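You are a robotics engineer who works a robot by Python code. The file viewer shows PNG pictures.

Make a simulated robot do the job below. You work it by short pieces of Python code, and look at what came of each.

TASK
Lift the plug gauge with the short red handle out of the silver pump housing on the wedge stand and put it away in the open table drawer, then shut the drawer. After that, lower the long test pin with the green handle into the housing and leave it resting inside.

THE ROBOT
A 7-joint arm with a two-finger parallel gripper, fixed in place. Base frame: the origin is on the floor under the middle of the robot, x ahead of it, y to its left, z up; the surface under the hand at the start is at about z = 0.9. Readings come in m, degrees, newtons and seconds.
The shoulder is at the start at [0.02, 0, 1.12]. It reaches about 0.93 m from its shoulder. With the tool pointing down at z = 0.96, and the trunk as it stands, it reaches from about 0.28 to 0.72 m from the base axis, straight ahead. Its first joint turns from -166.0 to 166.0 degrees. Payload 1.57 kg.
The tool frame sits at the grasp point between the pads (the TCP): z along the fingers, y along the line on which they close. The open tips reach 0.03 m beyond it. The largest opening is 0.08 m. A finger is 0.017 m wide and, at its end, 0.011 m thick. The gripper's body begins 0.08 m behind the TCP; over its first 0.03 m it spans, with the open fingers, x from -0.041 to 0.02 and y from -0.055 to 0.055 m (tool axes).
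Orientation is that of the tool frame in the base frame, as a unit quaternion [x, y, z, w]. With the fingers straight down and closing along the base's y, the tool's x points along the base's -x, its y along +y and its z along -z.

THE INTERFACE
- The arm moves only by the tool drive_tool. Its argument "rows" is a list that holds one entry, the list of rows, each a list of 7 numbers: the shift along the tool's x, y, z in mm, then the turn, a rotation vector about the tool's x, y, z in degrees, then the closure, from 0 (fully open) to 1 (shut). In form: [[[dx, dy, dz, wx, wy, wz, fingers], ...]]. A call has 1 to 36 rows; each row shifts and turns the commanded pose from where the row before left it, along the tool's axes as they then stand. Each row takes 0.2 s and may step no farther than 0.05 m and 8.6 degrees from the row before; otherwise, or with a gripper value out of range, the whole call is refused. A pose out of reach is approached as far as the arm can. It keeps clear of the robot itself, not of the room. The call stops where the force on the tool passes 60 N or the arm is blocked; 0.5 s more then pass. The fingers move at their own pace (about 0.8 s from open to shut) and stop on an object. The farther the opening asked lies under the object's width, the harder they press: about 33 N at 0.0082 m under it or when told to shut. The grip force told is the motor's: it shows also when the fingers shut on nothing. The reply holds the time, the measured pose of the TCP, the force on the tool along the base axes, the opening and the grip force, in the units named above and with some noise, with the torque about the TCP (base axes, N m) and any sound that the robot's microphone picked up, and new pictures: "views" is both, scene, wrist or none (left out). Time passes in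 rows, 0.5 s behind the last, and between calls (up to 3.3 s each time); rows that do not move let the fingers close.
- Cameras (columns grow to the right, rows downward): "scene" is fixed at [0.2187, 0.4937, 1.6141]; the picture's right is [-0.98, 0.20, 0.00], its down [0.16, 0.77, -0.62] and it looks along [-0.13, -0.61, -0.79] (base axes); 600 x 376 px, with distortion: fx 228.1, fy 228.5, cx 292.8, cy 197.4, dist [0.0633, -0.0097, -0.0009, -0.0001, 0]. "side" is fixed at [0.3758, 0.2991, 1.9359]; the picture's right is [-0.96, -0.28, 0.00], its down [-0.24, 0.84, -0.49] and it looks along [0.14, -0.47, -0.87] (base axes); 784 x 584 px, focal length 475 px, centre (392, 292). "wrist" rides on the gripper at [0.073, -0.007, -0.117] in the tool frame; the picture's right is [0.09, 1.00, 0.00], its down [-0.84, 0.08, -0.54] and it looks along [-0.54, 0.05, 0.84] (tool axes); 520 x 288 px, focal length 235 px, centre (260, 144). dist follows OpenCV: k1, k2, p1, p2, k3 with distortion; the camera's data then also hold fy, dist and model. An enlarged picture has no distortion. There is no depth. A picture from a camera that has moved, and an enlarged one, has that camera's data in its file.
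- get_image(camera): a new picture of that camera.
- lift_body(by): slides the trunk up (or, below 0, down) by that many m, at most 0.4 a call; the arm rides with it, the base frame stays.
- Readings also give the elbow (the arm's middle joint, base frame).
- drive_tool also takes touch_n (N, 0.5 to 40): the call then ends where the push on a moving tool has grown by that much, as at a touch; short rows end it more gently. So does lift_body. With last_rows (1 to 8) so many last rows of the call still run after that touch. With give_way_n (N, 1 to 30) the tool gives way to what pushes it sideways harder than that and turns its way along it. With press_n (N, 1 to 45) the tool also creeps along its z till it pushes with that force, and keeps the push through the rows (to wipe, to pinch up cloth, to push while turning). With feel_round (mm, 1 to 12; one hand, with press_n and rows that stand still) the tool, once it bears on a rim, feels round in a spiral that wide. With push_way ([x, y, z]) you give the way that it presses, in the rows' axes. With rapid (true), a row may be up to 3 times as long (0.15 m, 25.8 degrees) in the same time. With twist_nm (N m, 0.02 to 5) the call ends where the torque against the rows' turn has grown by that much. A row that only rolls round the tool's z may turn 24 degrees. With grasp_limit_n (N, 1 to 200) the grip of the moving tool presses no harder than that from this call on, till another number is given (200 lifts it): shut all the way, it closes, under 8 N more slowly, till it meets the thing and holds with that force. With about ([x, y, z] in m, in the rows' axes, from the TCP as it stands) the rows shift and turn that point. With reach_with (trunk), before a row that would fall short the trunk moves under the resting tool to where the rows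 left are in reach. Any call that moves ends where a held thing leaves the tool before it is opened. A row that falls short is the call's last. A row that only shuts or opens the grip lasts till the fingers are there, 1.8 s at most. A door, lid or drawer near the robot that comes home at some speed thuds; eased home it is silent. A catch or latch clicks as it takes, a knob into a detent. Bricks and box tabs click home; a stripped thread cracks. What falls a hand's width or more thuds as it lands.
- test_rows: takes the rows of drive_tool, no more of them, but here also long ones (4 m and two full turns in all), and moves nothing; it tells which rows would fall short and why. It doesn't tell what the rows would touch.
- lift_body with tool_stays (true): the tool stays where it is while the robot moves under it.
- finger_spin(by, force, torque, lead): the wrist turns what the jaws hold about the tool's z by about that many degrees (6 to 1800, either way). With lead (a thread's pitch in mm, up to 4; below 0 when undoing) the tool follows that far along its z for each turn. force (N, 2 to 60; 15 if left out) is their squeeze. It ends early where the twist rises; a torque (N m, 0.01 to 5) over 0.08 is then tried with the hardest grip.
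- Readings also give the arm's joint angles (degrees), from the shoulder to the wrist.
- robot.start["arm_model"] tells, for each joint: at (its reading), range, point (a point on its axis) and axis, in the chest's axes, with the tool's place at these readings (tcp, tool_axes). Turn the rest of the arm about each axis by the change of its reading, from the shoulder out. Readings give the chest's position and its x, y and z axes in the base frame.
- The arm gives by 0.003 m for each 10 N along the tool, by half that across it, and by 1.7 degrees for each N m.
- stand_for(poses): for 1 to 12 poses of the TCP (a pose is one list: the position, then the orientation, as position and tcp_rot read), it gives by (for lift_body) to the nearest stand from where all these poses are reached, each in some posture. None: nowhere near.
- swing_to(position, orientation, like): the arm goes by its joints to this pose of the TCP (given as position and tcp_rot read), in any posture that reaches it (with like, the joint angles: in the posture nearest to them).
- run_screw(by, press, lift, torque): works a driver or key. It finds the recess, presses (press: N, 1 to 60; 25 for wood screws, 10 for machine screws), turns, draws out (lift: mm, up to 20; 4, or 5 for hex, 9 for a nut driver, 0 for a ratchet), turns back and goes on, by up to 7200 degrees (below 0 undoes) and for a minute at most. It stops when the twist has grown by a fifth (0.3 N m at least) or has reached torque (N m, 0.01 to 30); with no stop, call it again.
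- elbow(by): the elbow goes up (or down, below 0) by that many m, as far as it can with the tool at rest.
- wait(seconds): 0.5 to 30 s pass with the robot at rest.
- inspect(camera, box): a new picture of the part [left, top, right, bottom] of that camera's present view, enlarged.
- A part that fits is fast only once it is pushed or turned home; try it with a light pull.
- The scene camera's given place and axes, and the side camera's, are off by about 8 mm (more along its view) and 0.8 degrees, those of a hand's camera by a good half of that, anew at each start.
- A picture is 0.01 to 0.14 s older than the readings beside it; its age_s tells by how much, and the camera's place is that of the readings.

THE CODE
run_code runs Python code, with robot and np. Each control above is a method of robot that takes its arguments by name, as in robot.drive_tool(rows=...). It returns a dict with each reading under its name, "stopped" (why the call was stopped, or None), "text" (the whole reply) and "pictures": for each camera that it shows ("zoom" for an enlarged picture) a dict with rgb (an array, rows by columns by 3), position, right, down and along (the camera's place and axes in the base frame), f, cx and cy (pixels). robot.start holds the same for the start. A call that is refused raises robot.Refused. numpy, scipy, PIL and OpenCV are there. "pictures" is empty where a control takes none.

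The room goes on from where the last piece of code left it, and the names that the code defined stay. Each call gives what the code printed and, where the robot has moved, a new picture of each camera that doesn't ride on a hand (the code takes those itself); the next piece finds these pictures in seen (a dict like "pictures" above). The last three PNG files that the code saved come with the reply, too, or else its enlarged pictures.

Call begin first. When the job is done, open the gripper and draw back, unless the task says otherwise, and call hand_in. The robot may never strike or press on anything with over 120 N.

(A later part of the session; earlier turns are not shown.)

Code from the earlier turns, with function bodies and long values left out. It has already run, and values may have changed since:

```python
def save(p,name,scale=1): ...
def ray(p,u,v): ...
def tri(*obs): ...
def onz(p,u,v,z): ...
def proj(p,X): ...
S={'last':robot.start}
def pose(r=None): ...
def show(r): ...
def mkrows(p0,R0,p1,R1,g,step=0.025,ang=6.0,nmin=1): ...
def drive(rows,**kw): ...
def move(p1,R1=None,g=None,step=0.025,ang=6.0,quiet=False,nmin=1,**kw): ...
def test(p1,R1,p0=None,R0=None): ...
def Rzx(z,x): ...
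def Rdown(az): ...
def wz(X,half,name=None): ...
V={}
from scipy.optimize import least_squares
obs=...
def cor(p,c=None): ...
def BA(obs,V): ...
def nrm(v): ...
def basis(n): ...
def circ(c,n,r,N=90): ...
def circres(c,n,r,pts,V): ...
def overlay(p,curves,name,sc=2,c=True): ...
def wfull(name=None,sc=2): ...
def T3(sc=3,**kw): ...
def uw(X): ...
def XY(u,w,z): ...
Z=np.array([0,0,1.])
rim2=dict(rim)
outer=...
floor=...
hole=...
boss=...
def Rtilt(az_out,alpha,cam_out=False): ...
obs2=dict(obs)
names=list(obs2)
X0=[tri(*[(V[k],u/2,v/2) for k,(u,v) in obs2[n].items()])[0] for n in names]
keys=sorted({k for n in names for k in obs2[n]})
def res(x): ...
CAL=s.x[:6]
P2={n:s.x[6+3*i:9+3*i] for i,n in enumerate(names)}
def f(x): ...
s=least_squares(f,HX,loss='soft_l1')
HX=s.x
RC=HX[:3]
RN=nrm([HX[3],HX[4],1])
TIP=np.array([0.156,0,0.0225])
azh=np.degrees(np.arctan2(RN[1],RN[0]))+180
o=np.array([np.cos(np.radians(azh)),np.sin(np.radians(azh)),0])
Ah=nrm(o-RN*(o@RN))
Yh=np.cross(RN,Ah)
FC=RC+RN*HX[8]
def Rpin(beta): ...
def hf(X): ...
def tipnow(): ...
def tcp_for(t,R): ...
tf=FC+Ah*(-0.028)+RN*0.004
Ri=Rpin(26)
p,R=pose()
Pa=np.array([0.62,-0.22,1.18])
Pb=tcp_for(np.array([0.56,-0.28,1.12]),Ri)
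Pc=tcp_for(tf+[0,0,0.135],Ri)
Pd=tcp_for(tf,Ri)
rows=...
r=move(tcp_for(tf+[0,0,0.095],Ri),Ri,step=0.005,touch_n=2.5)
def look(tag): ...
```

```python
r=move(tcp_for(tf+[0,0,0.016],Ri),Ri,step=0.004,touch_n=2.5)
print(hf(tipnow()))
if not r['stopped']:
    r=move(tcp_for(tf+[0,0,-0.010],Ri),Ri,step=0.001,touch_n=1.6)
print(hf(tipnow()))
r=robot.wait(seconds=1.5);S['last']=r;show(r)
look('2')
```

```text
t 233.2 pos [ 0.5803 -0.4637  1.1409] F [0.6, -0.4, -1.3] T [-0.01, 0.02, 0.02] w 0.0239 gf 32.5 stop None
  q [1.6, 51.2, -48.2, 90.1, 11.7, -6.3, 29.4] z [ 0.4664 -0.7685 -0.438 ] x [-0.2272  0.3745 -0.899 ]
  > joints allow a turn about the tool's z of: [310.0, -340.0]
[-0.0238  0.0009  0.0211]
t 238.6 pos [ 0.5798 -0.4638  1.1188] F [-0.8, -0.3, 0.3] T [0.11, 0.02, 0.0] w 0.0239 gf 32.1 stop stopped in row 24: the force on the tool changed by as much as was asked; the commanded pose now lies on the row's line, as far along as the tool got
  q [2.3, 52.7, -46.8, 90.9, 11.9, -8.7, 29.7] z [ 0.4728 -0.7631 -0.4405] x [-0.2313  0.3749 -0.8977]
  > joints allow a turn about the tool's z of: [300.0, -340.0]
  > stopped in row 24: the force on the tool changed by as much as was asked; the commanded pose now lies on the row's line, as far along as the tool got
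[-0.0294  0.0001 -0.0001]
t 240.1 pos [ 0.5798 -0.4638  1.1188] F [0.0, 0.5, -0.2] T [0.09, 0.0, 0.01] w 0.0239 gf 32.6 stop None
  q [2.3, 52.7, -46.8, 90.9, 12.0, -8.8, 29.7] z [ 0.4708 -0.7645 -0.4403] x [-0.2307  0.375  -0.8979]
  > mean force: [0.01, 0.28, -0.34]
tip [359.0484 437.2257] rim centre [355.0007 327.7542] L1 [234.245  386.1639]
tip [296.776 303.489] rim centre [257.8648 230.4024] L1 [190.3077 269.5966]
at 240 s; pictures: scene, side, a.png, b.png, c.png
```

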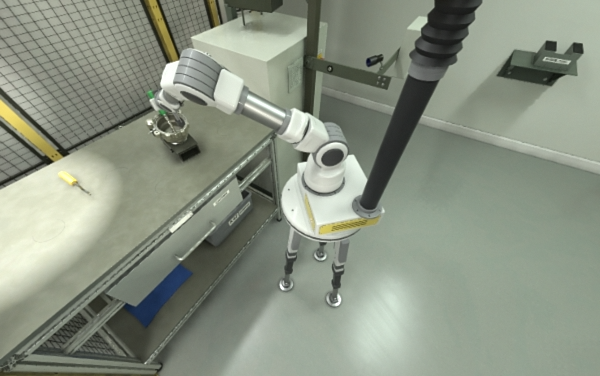

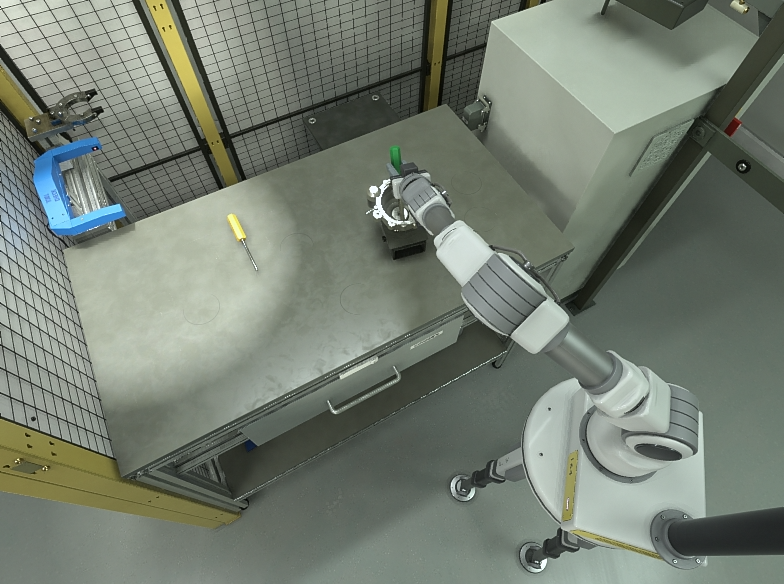

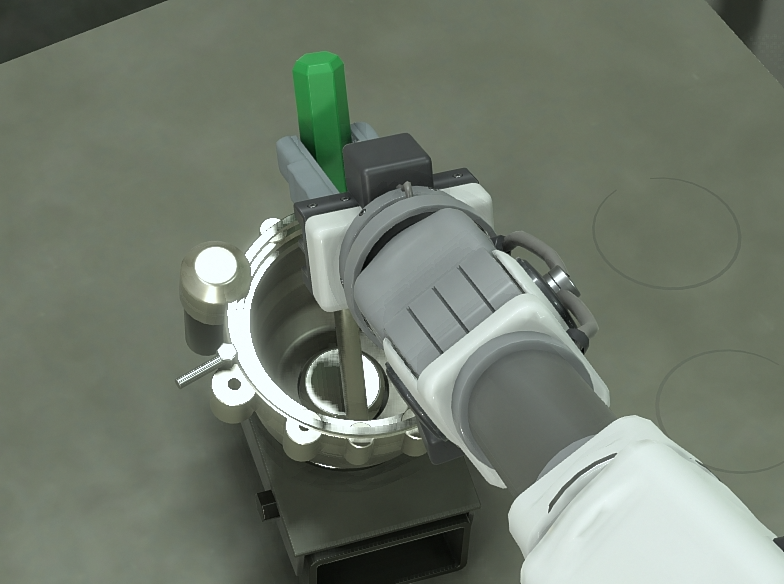

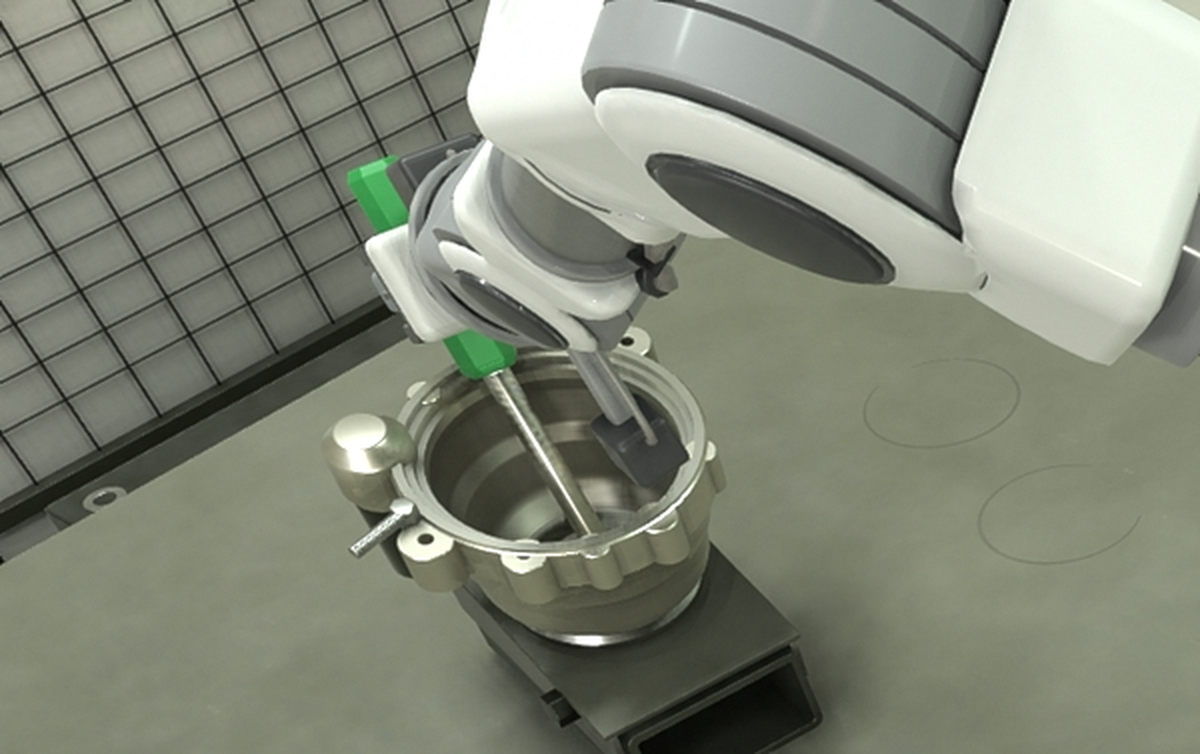

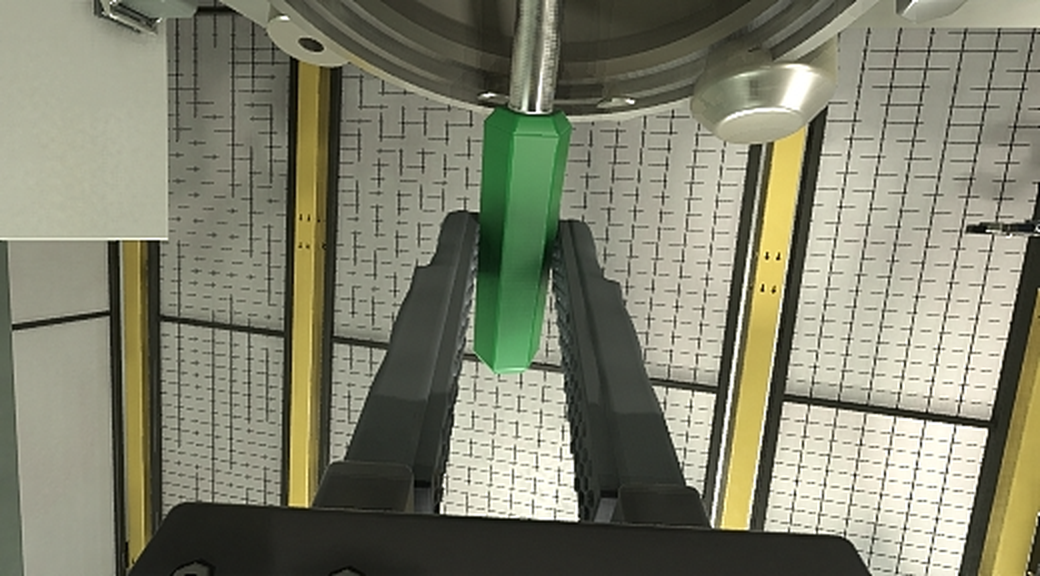

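```python
p,R=pose()
r=move(p+RN*0.002,R,step=0.001,quiet=True)
r=robot.wait(seconds=1);S['last']=r;show(r);print(hf(tipnow()))
p,R=pose()
r=move(p-Ah*0.012,R,step=0.0007,touch_n=1.3)
print(hf(tipnow()))
r=robot.wait(seconds=1.5);S['last']=r;show(r)
V['w3']=wfull('c.png')
```

```text
t 241.6 pos [ 0.5797 -0.4634  1.1208] F [-0.4, -0.1, -2.0] T [-0.02, 0.01, -0.01] w 0.0239 gf 32.1 stop None
  q [2.2, 52.6, -47.0, 90.9, 12.0, -8.7, 29.6] z [ 0.4739 -0.7633 -0.4392] x [-0.2302  0.3741 -0.8984]
  > mean force: [0.03, 0.17, -1.42]
[-0.0292  0.0003  0.0018]
t 245.3 pos [ 0.5743 -0.4555  1.1197] F [1.1, -0.2, -0.4] T [-0.09, -0.05, 0.03] w 0.0239 gf 32.1 stop stopped in row 16: the force on the tool changed by as much as was asked; the commanded pose now lies on the row's line, as far along as the tool got
  q [0.8, 52.2, -47.7, 93.1, 12.4, -10.0, 29.7] z [ 0.4755 -0.7649 -0.4345] x [-0.2282  0.3698 -0.9007]
  > joints allow a turn about the tool's z of: [300.0, -340.0]
  > stopped in row 16: the force on the tool changed by as much as was asked; the commanded pose now lies on the row's line, as far along as the tool got
[-0.038  -0.0002  0.0025]
t 246.8 pos [ 0.5743 -0.4555  1.1196] F [0.8, -0.7, -0.4] T [-0.11, -0.09, 0.01] w 0.0239 gf 31.8 stop None
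  q [0.7, 52.3, -47.7, 93.1, 12.5, -10.0, 29.7] z [ 0.4736 -0.7651 -0.4363] x [-0.2283  0.3718 -0.8998]
  > mean force: [0.63, -0.93, -0.13]
at 247 s; pictures: scene, side, c.png
```

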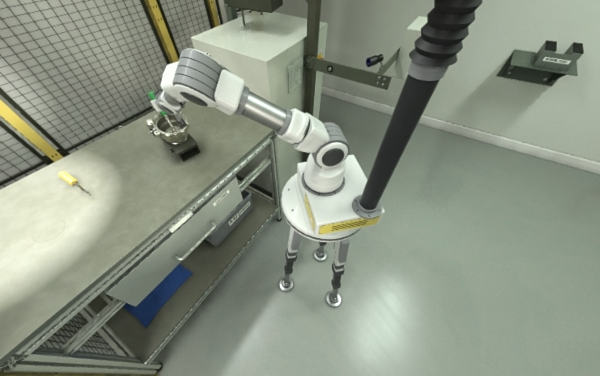

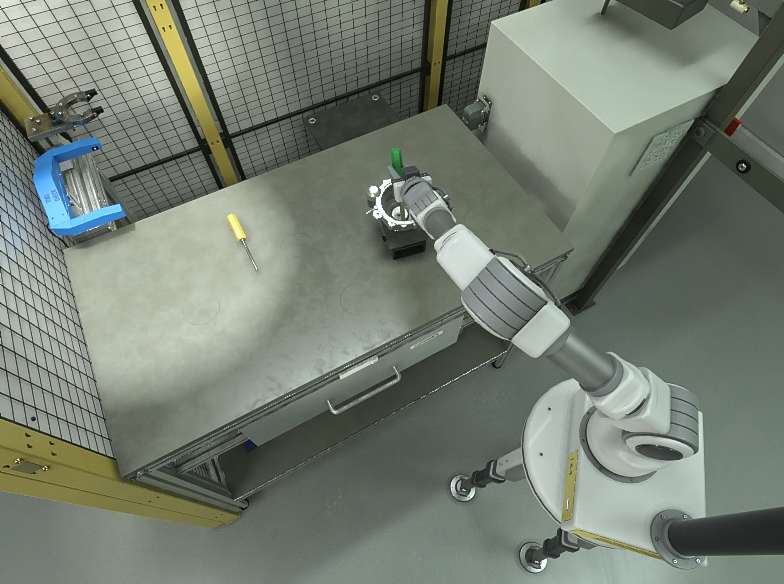

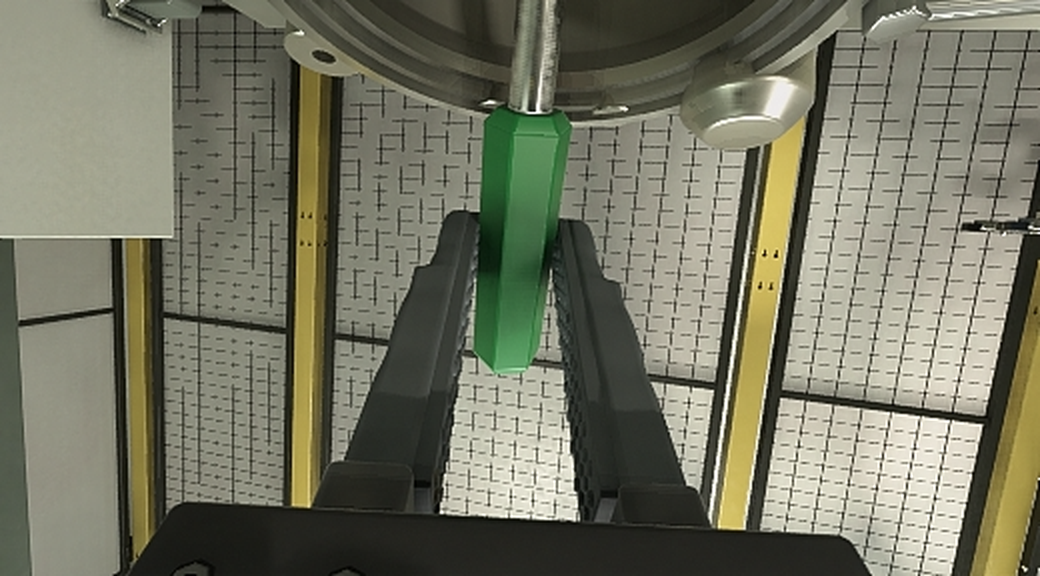

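```python
tc=FC+Ah*(-0.0360)+RN*0.0012
p,R=pose()
r=move(tcp_for(tc,R),R,step=0.001,quiet=True)
r=robot.wait(seconds=1);S['last']=r;print(r['mean force'],hf(tipnow()))
def beta_now():
    p,R=pose();d=-R.apply([1,0,0]);return np.degrees(np.arctan2(d@o,d[2]))
for b in (30,33,36,39):
    Rb=Rpin(b)
    r=move(tcp_for(tc,Rb),Rb,step=0.001,ang=0.4,touch_n=1.5,quiet=True)
    st=r['stopped']
    r=robot.wait(seconds=1);S['last']=r
    print(b,beta_now(),hf(tipnow()),r['mean force'],r['ft_torque'],st)
    if st: break
look('4')
```

```text
[0.19, 0.56, -0.31] [-0.035   0.0013  0.0013]
30 26.419817355059248 [-0.0352  0.0008  0.0001] [-0.04, -0.31, 0.24] [0.03, 0.0, -0.05] stopped in row 3: the force on the tool changed by as much as was asked; the commanded pose now lies on the row's line, as far along as the tool got
tip [360.8761 447.1729] rim centre [355.0007 327.7542] L1 [234.245  386.1639]
tip [299.3886 307.5268] rim centre [257.8648 230.4024] L1 [190.3077 269.5966]
at 251 s; pictures: scene, side, a.png, b.png, c.png
```

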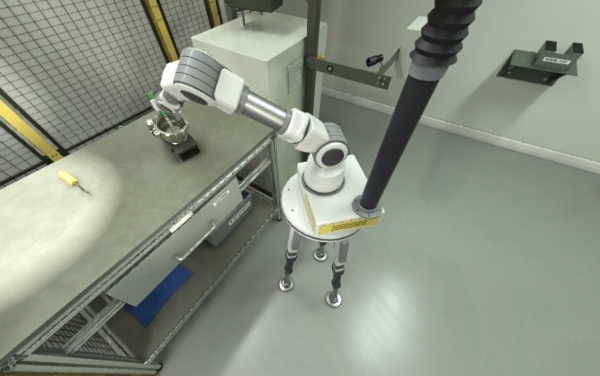

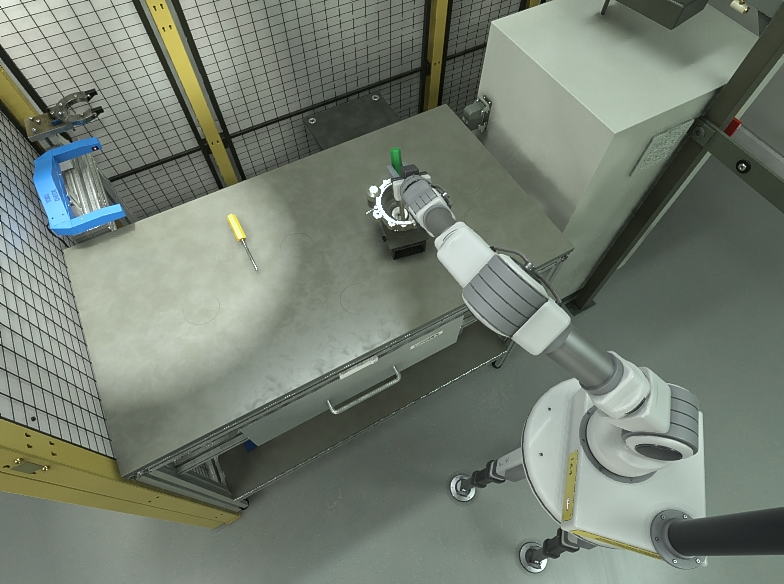

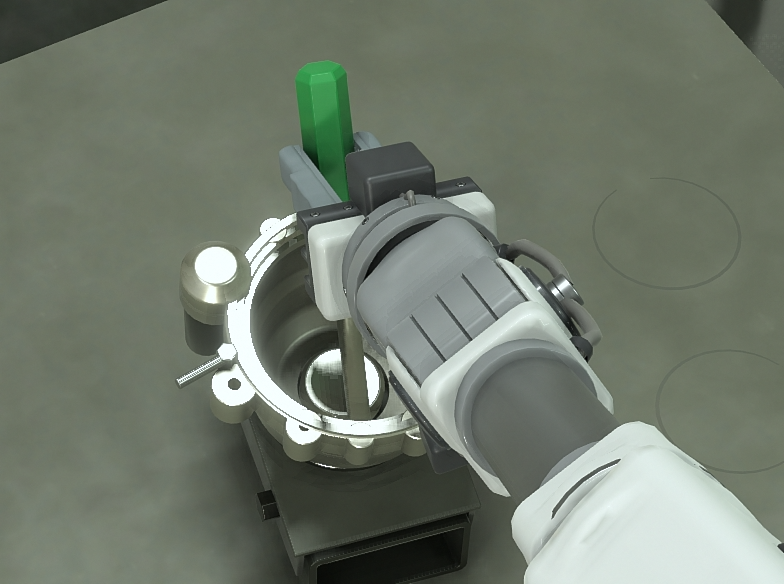

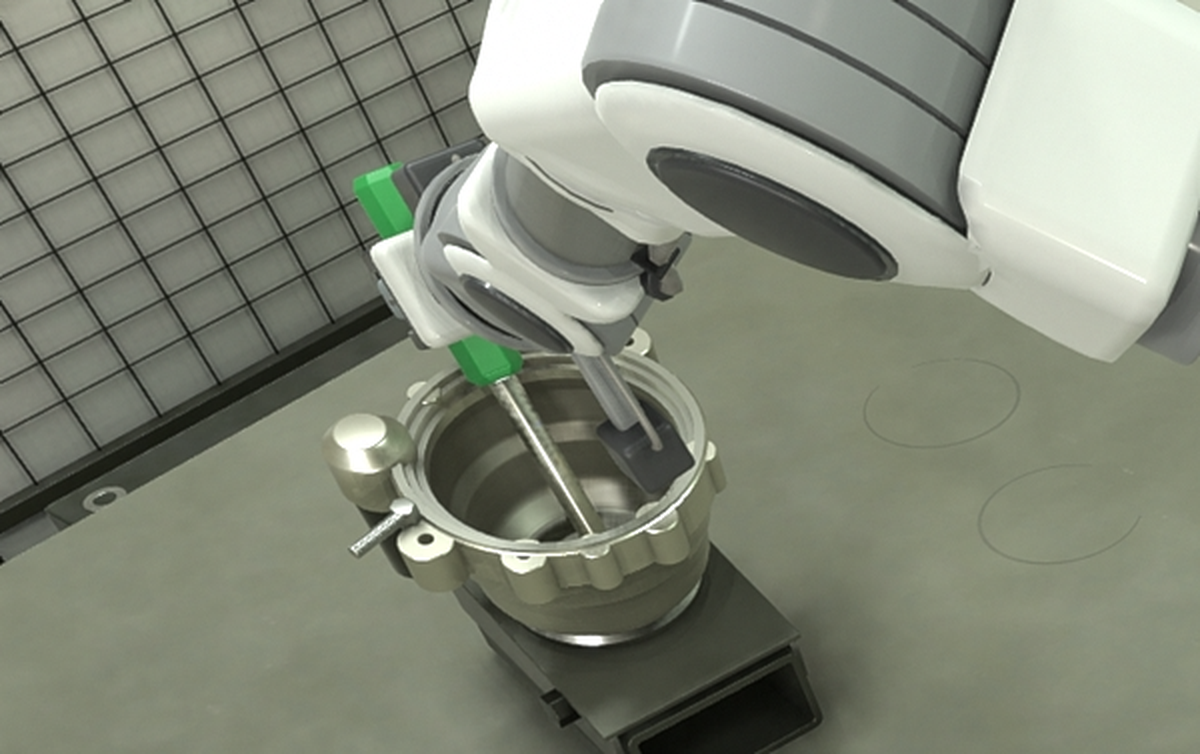

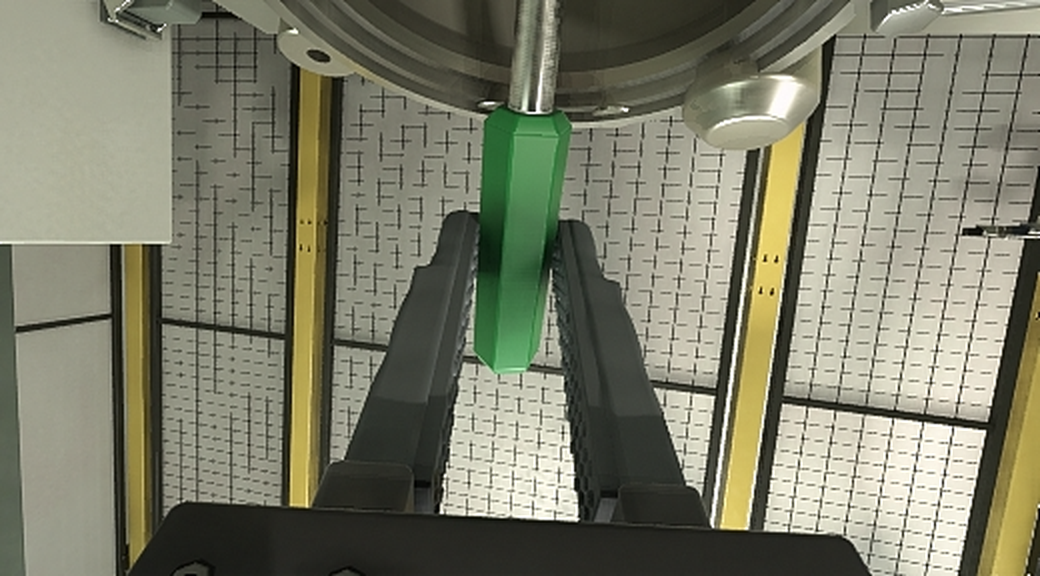

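```python
tc=FC+Ah*(-0.0345)+RN*0.0028
p,R=pose()
r=move(tcp_for(tc,R),R,step=0.001,quiet=True)
r=robot.wait(seconds=1);S['last']=r;print(r['mean force'],hf(tipnow()))
for b in (29,31.5,33.5,35.5,37.5):
    Rb=Rpin(b)
    r=move(tcp_for(tc,Rb),Rb,step=0.001,ang=0.4,touch_n=2,quiet=True)
    st=r['stopped']
    r=robot.wait(seconds=1);S['last']=r
    print(b,beta_now(),hf(tipnow()),r['mean force'],r['ft_torque'],st)
    if st or np.linalg.norm(np.array(r['mean force'])-[0,0,-1.42])>1.2: break
look('5')
```

```text
[0.24, -0.25, -1.39] [-0.0363 -0.0014  0.0037]
29 28.744617652041615 [-0.0338 -0.0001  0.003 ] [0.09, 0.07, -1.49] [0.03, 0.03, 0.01] None
31.5 31.64133428118333 [-0.0351 -0.0014  0.003 ] [0.01, -0.04, -1.34] [0.01, 0.03, -0.01] None
33.5 32.098590945371754 [-0.0365  0.0012  0.0025] [-0.27, 0.23, -0.98] [0.03, 0.04, -0.03] stopped in row 3: the force on the tool changed by as much as was asked; the commanded pose now lies on the row's line, as far along as the tool got
tip [361.1413 447.7022] rim centre [355.0007 327.7542] L1 [234.245  386.1639]
tip [299.0024 306.884 ] rim centre [257.8648 230.4024] L1 [190.3077 269.5966]
at 261 s; pictures: scene, side, a.png, b.png, c.png
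```

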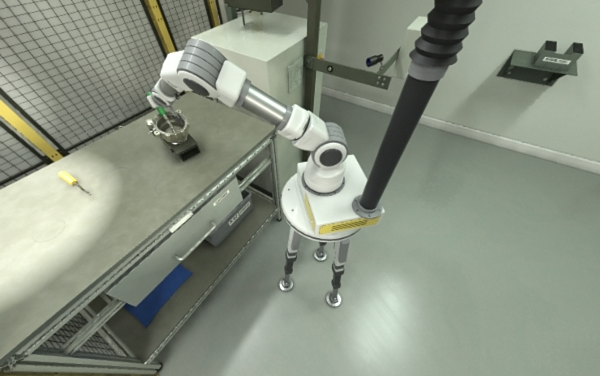

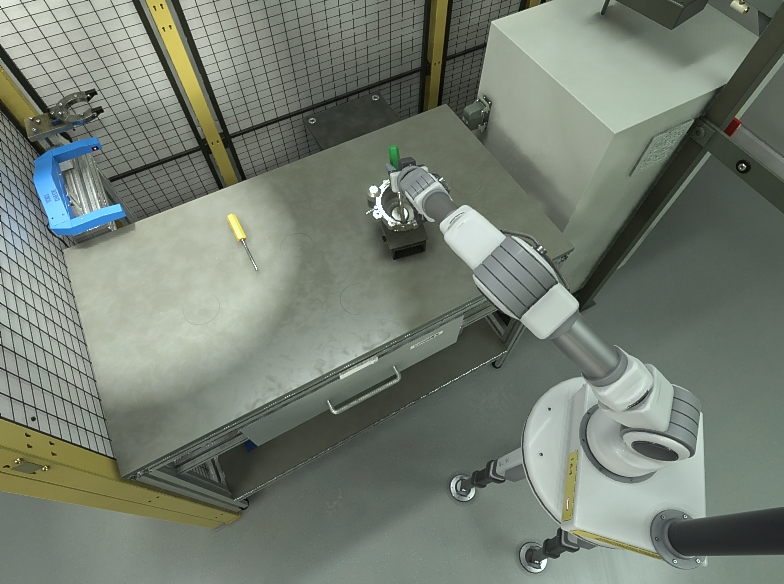

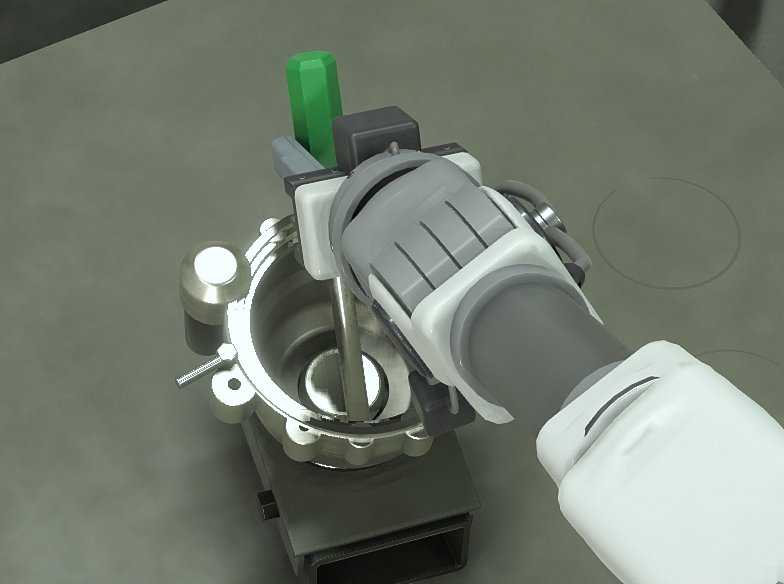

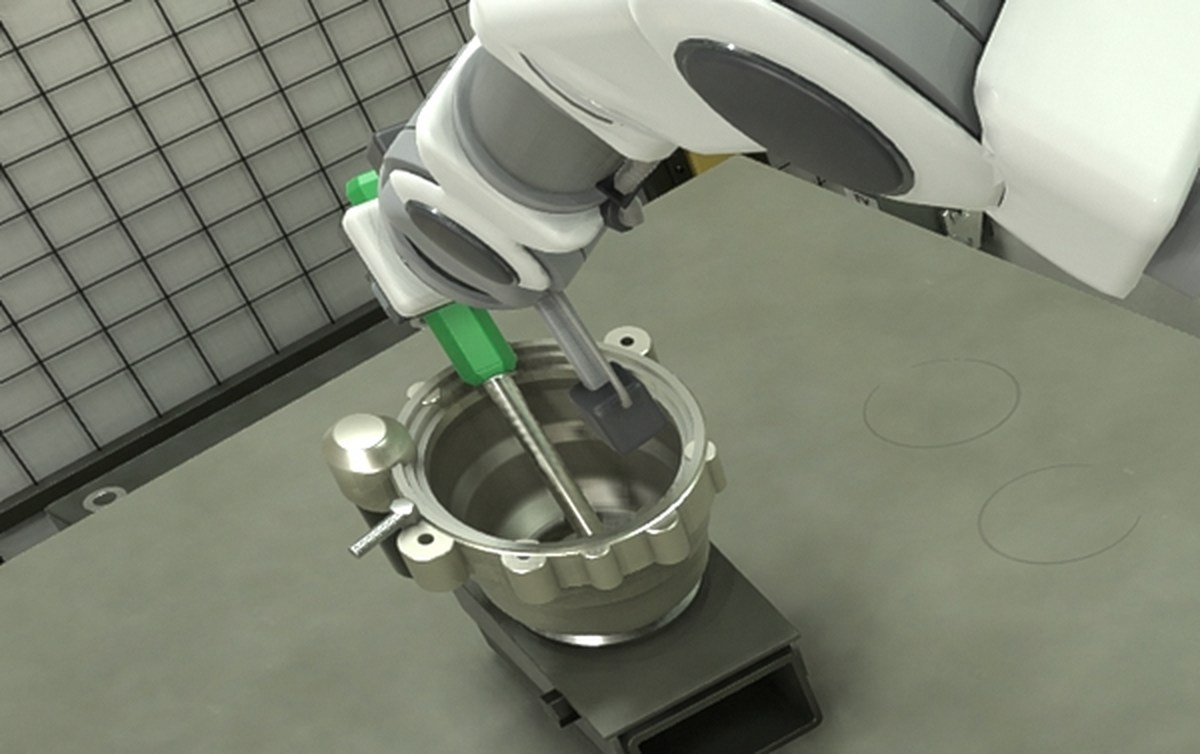

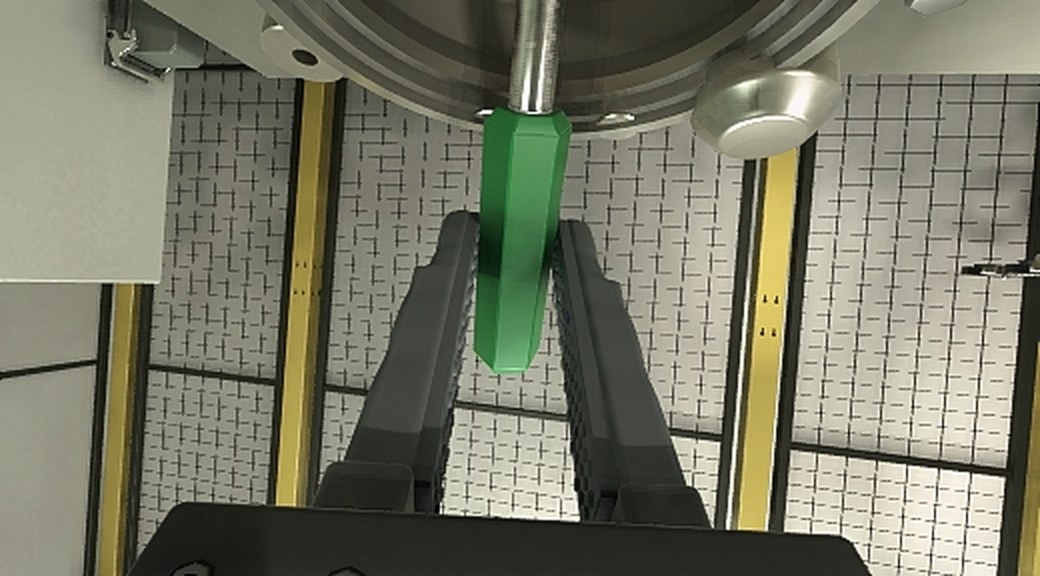

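```python
r=drive([[0.5,0,0,0,0,0,1]]*8,touch_n=1.6);print(r['stopped'])
r=robot.wait(seconds=1.5);S['last']=r;p,R=pose()
print(beta_now(),hf(tipnow()),r['mean force'],R.inv().apply(np.array(r['mean force'])+[0,0,1.42]),r['ft_torque'])
r=drive([[0,0,0.4,0,0,0,1]]*6,touch_n=1.6);print(r['stopped'])
r=robot.wait(seconds=1.5);S['last']=r;p,R=pose()
print(beta_now(),hf(tipnow()),r['mean force'],R.inv().apply(np.array(r['mean force'])+[0,0,1.42]),r['ft_torque'])
V['w6']=wfull('c.png')
```

```text
stopped in row 6: the force on the tool changed by as much as was asked; the commanded pose now lies on the row's line, as far along as the tool got
32.22992849358032 [-0.0365  0.0004  0.0008] [-0.06, -0.17, -0.47] [-0.8641 -0.1415 -0.4103] [0.03, 0.07, -0.01]
stopped in row 4: the force on the tool changed by as much as was asked; the commanded pose now lies on the row's line, as far along as the tool got
32.22992849358032 [-0.0365  0.0004  0.0007] [0.02, 0.02, 0.16] [-1.333   0.0247 -0.8483] [0.09, 0.06, 0.0]
at 267 s; pictures: scene, side, c.png
```

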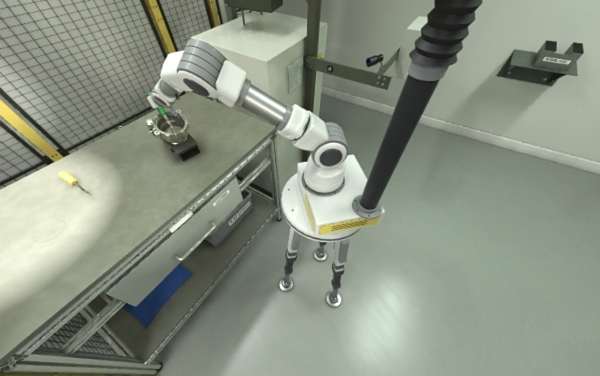

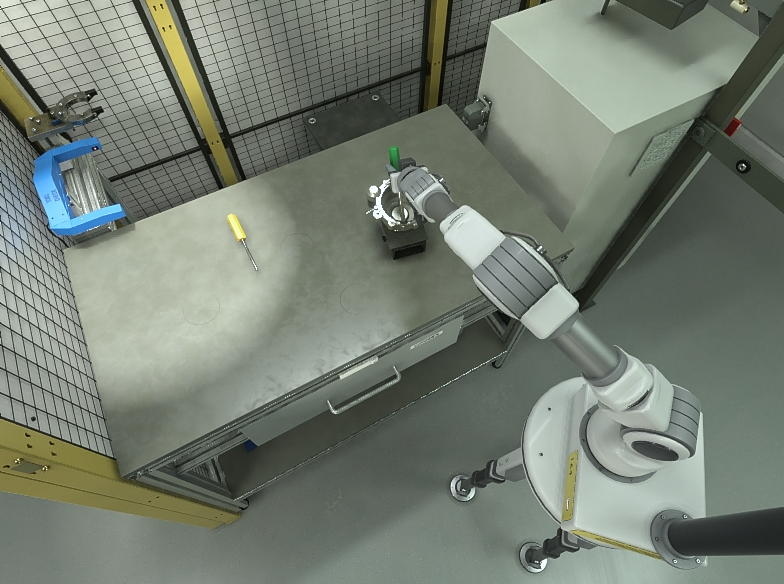

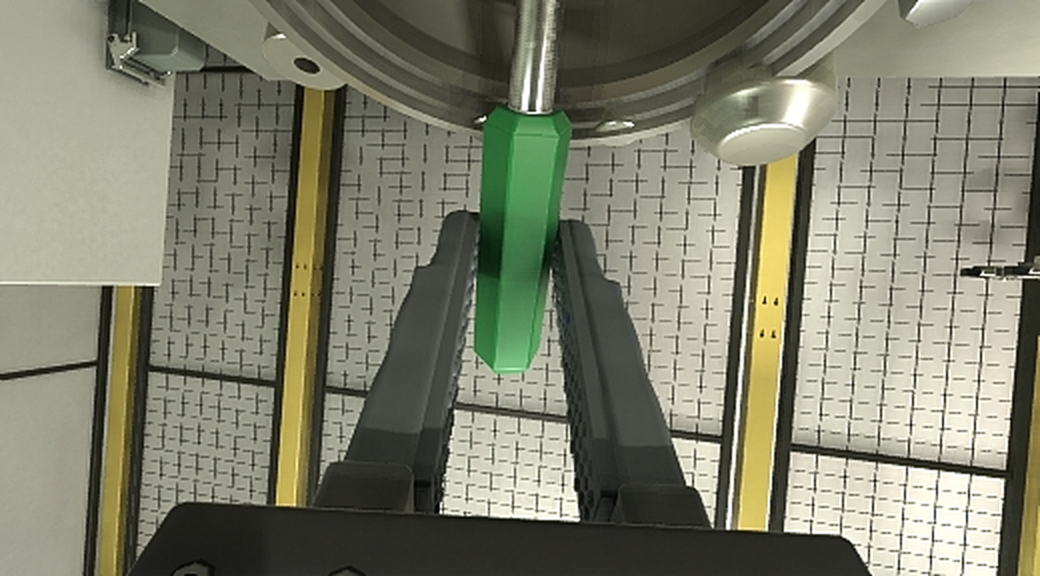

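```python
r=drive([[0,0,0,0,0,0,g] for g in (0.80,0.76,0.72,0.68,0.64,0.62,0.62,0.62)]);show(r)
V['w7']=wfull('a.png')
r=robot.wait(seconds=3);S['last']=r;show(r)
V['w8']=wfull('b.png')
```

```text
t 268.9 pos [ 0.5846 -0.471   1.1124] F [0.4, -0.4, 0.4] T [0.03, -0.01, 0.02] w 0.0299 gf 0.0 stop None
  q [7.8, 50.8, -40.9, 85.9, 9.1, -0.5, 27.9] z [ 0.4414 -0.7211 -0.534 ] x [-0.279   0.4554 -0.8455]
  > mean force: [-0.06, -0.13, -0.23]
  > joints allow a turn about the tool's z of: [230.0, -340.0]
t 271.9 pos [ 0.5846 -0.471   1.1124] F [-0.4, 0.2, 0.0] T [-0.02, 0.0, 0.01] w 0.0299 gf 0.0 stop None
  q [7.8, 50.8, -40.9, 85.9, 9.1, -0.5, 27.9] z [ 0.4414 -0.7211 -0.534 ] x [-0.279   0.4554 -0.8455]
  > mean force: [-0.06, -0.02, 0.02]
at 272 s; pictures: scene, side, a.png, b.png
```

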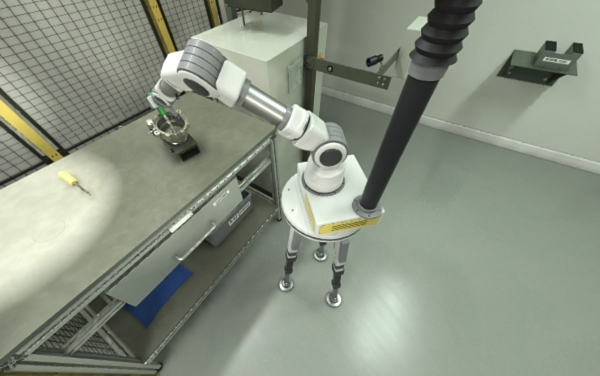

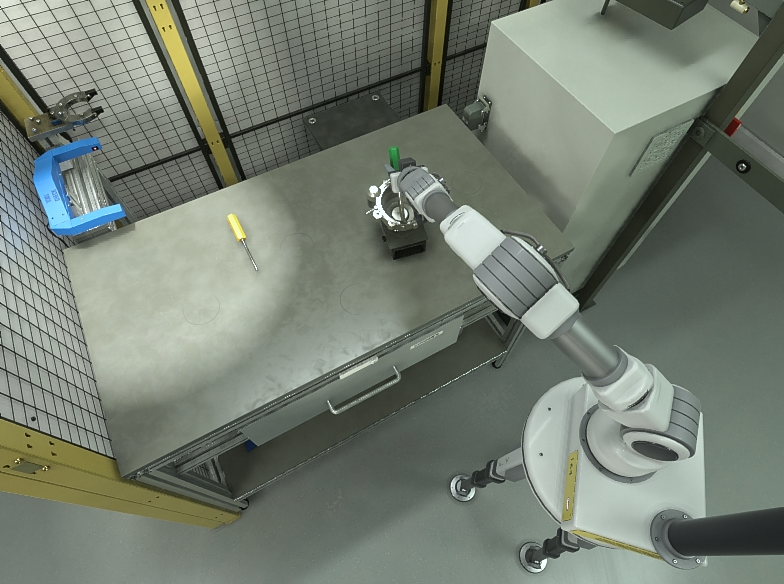

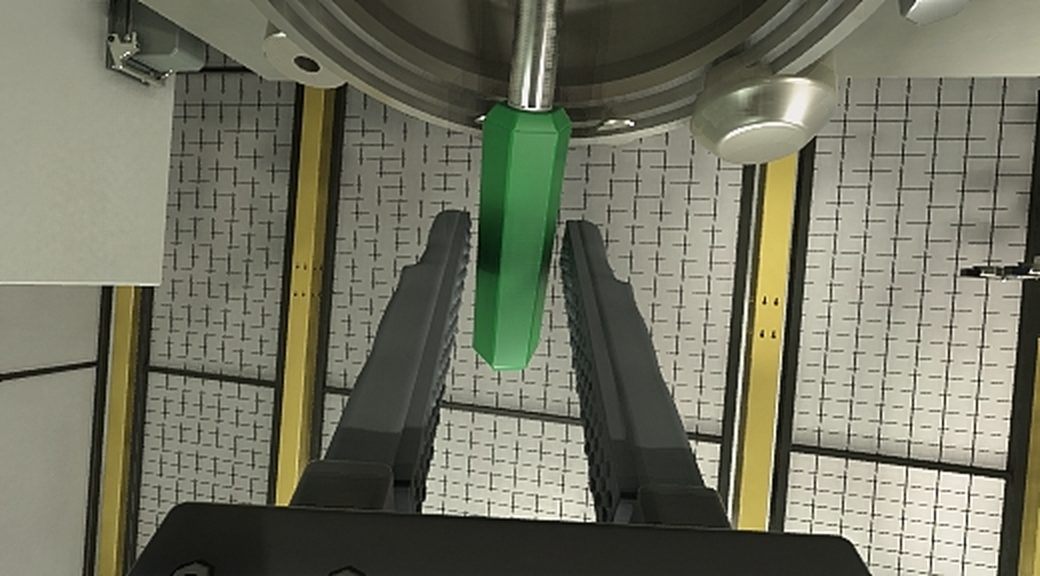

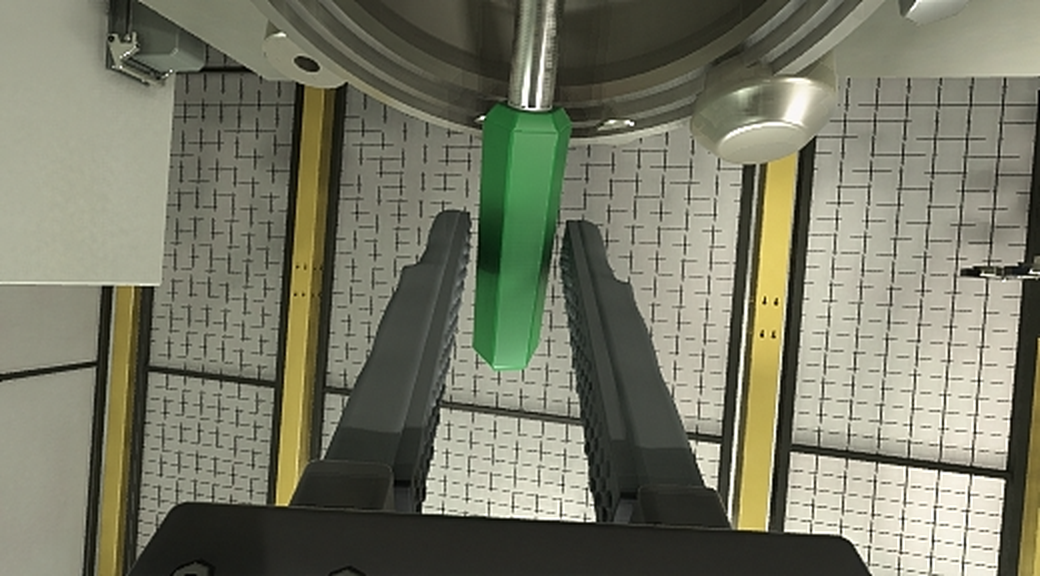

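```python
r=drive([[0,0,0,0,0,0,g] for g in (0.55,0.48,0.4,0.4)])
r=drive([[0,0,-6,0,0,0,0.4]]*10,touch_n=4);show(r)
p,R=pose()
r=move(p+np.array([-0.03,0.04,0.08]),R,g=0.0,step=0.012,quiet=True)
r=move([0.52,-0.37,1.25],Rdown(135),step=0.012,ang=3)
V['f1']=wz(RC+[0,0,0.02],70,'a.png')
r=robot.wait(seconds=15);S['last']=r;show(r)
V['f2']=wz(RC+[0,0,0.02],70,'b.png')
def greenc(p):
    a=p['rgb'].astype(int);m=(a[...,1]-a[...,0]>35)&(a[...,1]-a[...,2]>20);return np.argwhere(m).mean(0),m.sum()
print(greenc(V['f1']),greenc(V['f2']))
```

```text
t 276.4 pos [ 0.5571 -0.4262  1.1445] F [-1.3, -0.1, 0.0] T [-0.04, 0.0, -0.04] w 0.0481 gf 0.1 stop None
  q [-1.1, 43.8, -46.7, 96.5, 9.3, -1.5, 27.5] z [ 0.4414 -0.7211 -0.534 ] x [-0.279   0.4554 -0.8455]
  > joints allow a turn about the tool's z of: [230.0, -340.0]
t 283.1 pos [ 0.521  -0.3698  1.2511] F [-0.3, 0.4, -0.3] T [0.01, 0.02, -0.04] w 0.08 gf 0.2 stop None
  q [27.5, 49.0, -27.8, 36.7, 20.9, 97.3, 0.9] z [ 0.0026  0.0011 -1.    ] x [-0.7112  0.703  -0.0011]
  > joints allow a turn about the tool's z of: [180.0, -180.0]
t 298.1 pos [ 0.5211 -0.3697  1.251 ] F [0.1, -0.5, -0.3] T [0.05, 0.01, -0.01] w 0.08 gf 0.0 stop None
  q [27.4, 48.9, -27.8, 36.8, 20.9, 97.3, 0.9] z [ 0.0026  0.0011 -1.    ] x [-0.7112  0.703  -0.0011]
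  > mean force: [0.07, 0.06, 0.01]
(array([238.4757, 230.5415]), np.int64(3599)) (array([238.4613, 230.371 ]), np.int64(3590))
at 298 s; pictures: scene, side, a.png, b.png
```

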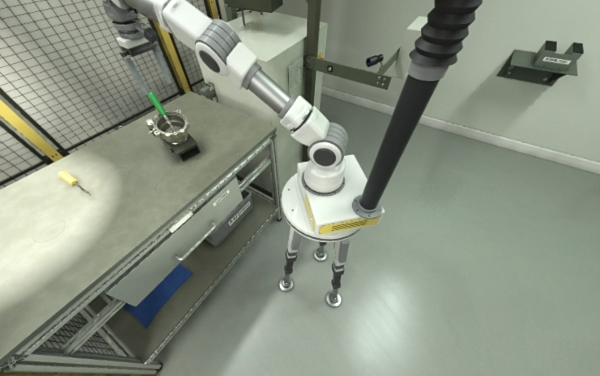

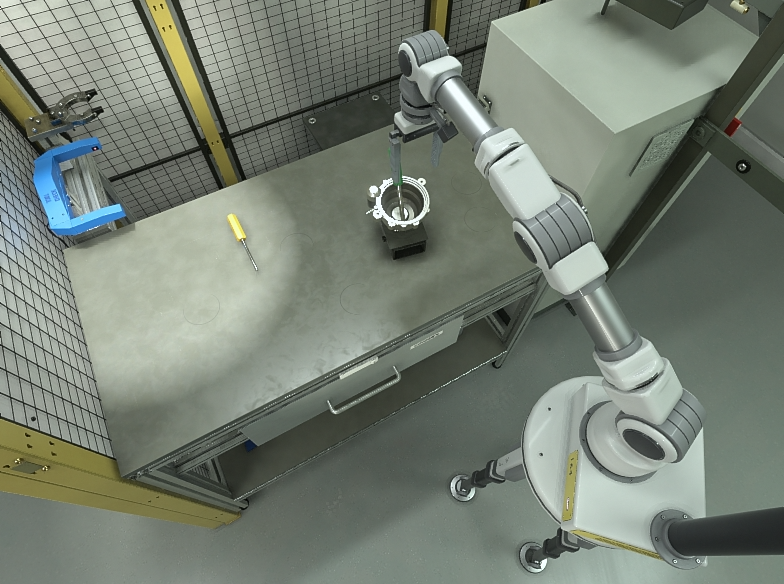

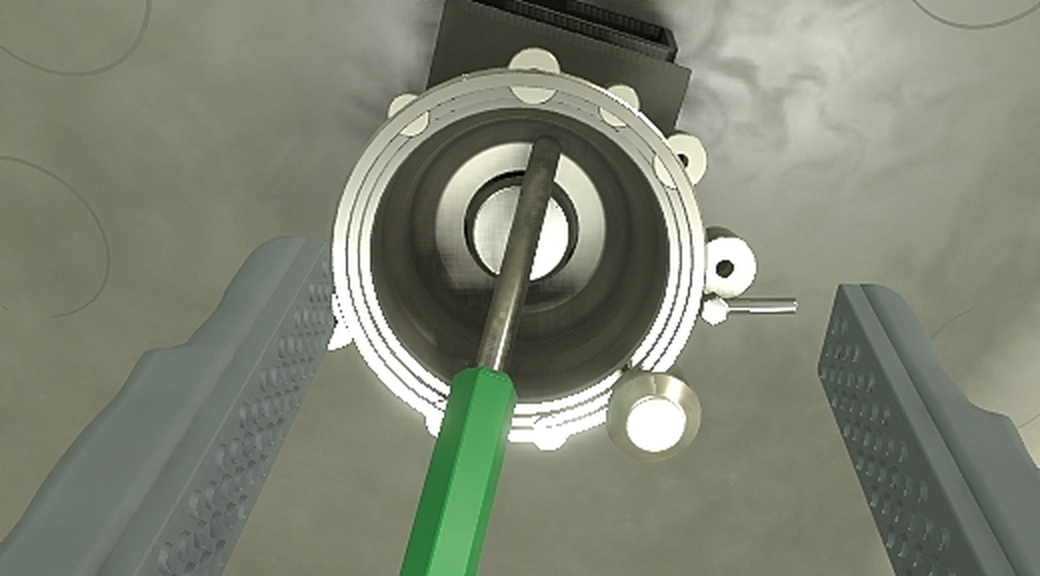

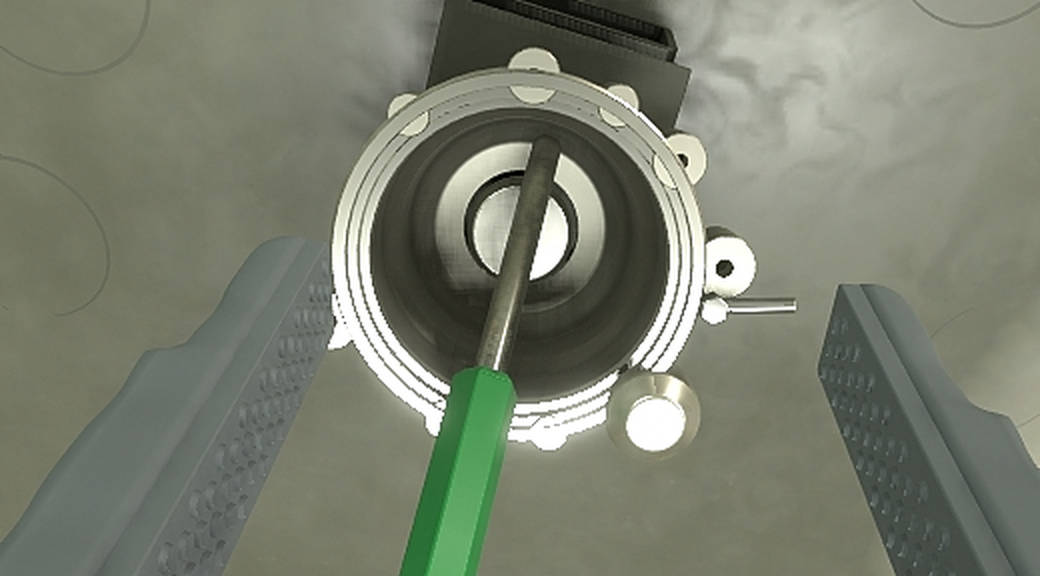

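```python
r=move([0.38,-0.30,1.30],Rdown(160),step=0.02)
a=robot.inspect(camera='side',box=[345,135,465,270])['pictures']['zoom'];save(a,'a.png')
b=robot.inspect(camera='scene',box=[120,80,230,170])['pictures']['zoom'];save(b,'b.png',2)
c=robot.inspect(camera='side',box=[230,290,490,490])['pictures']['zoom'];save(c,'c.png')
```

```text
t 300.3 pos [ 0.3803 -0.3006  1.2996] F [-0.9, -0.3, -0.4] T [-0.02, 0.0, -0.01] w 0.08 gf 0.1 stop None
  q [19.0, 16.5, -27.3, 80.8, 7.5, 84.6, -25.9] z [-0.002   0.0003 -1.    ] x [-0.9388  0.3445  0.002 ]
  > joints allow a turn about the tool's z of: [240.0, -150.0]
at 300 s; pictures: scene, side, a.png, b.png, c.png
```

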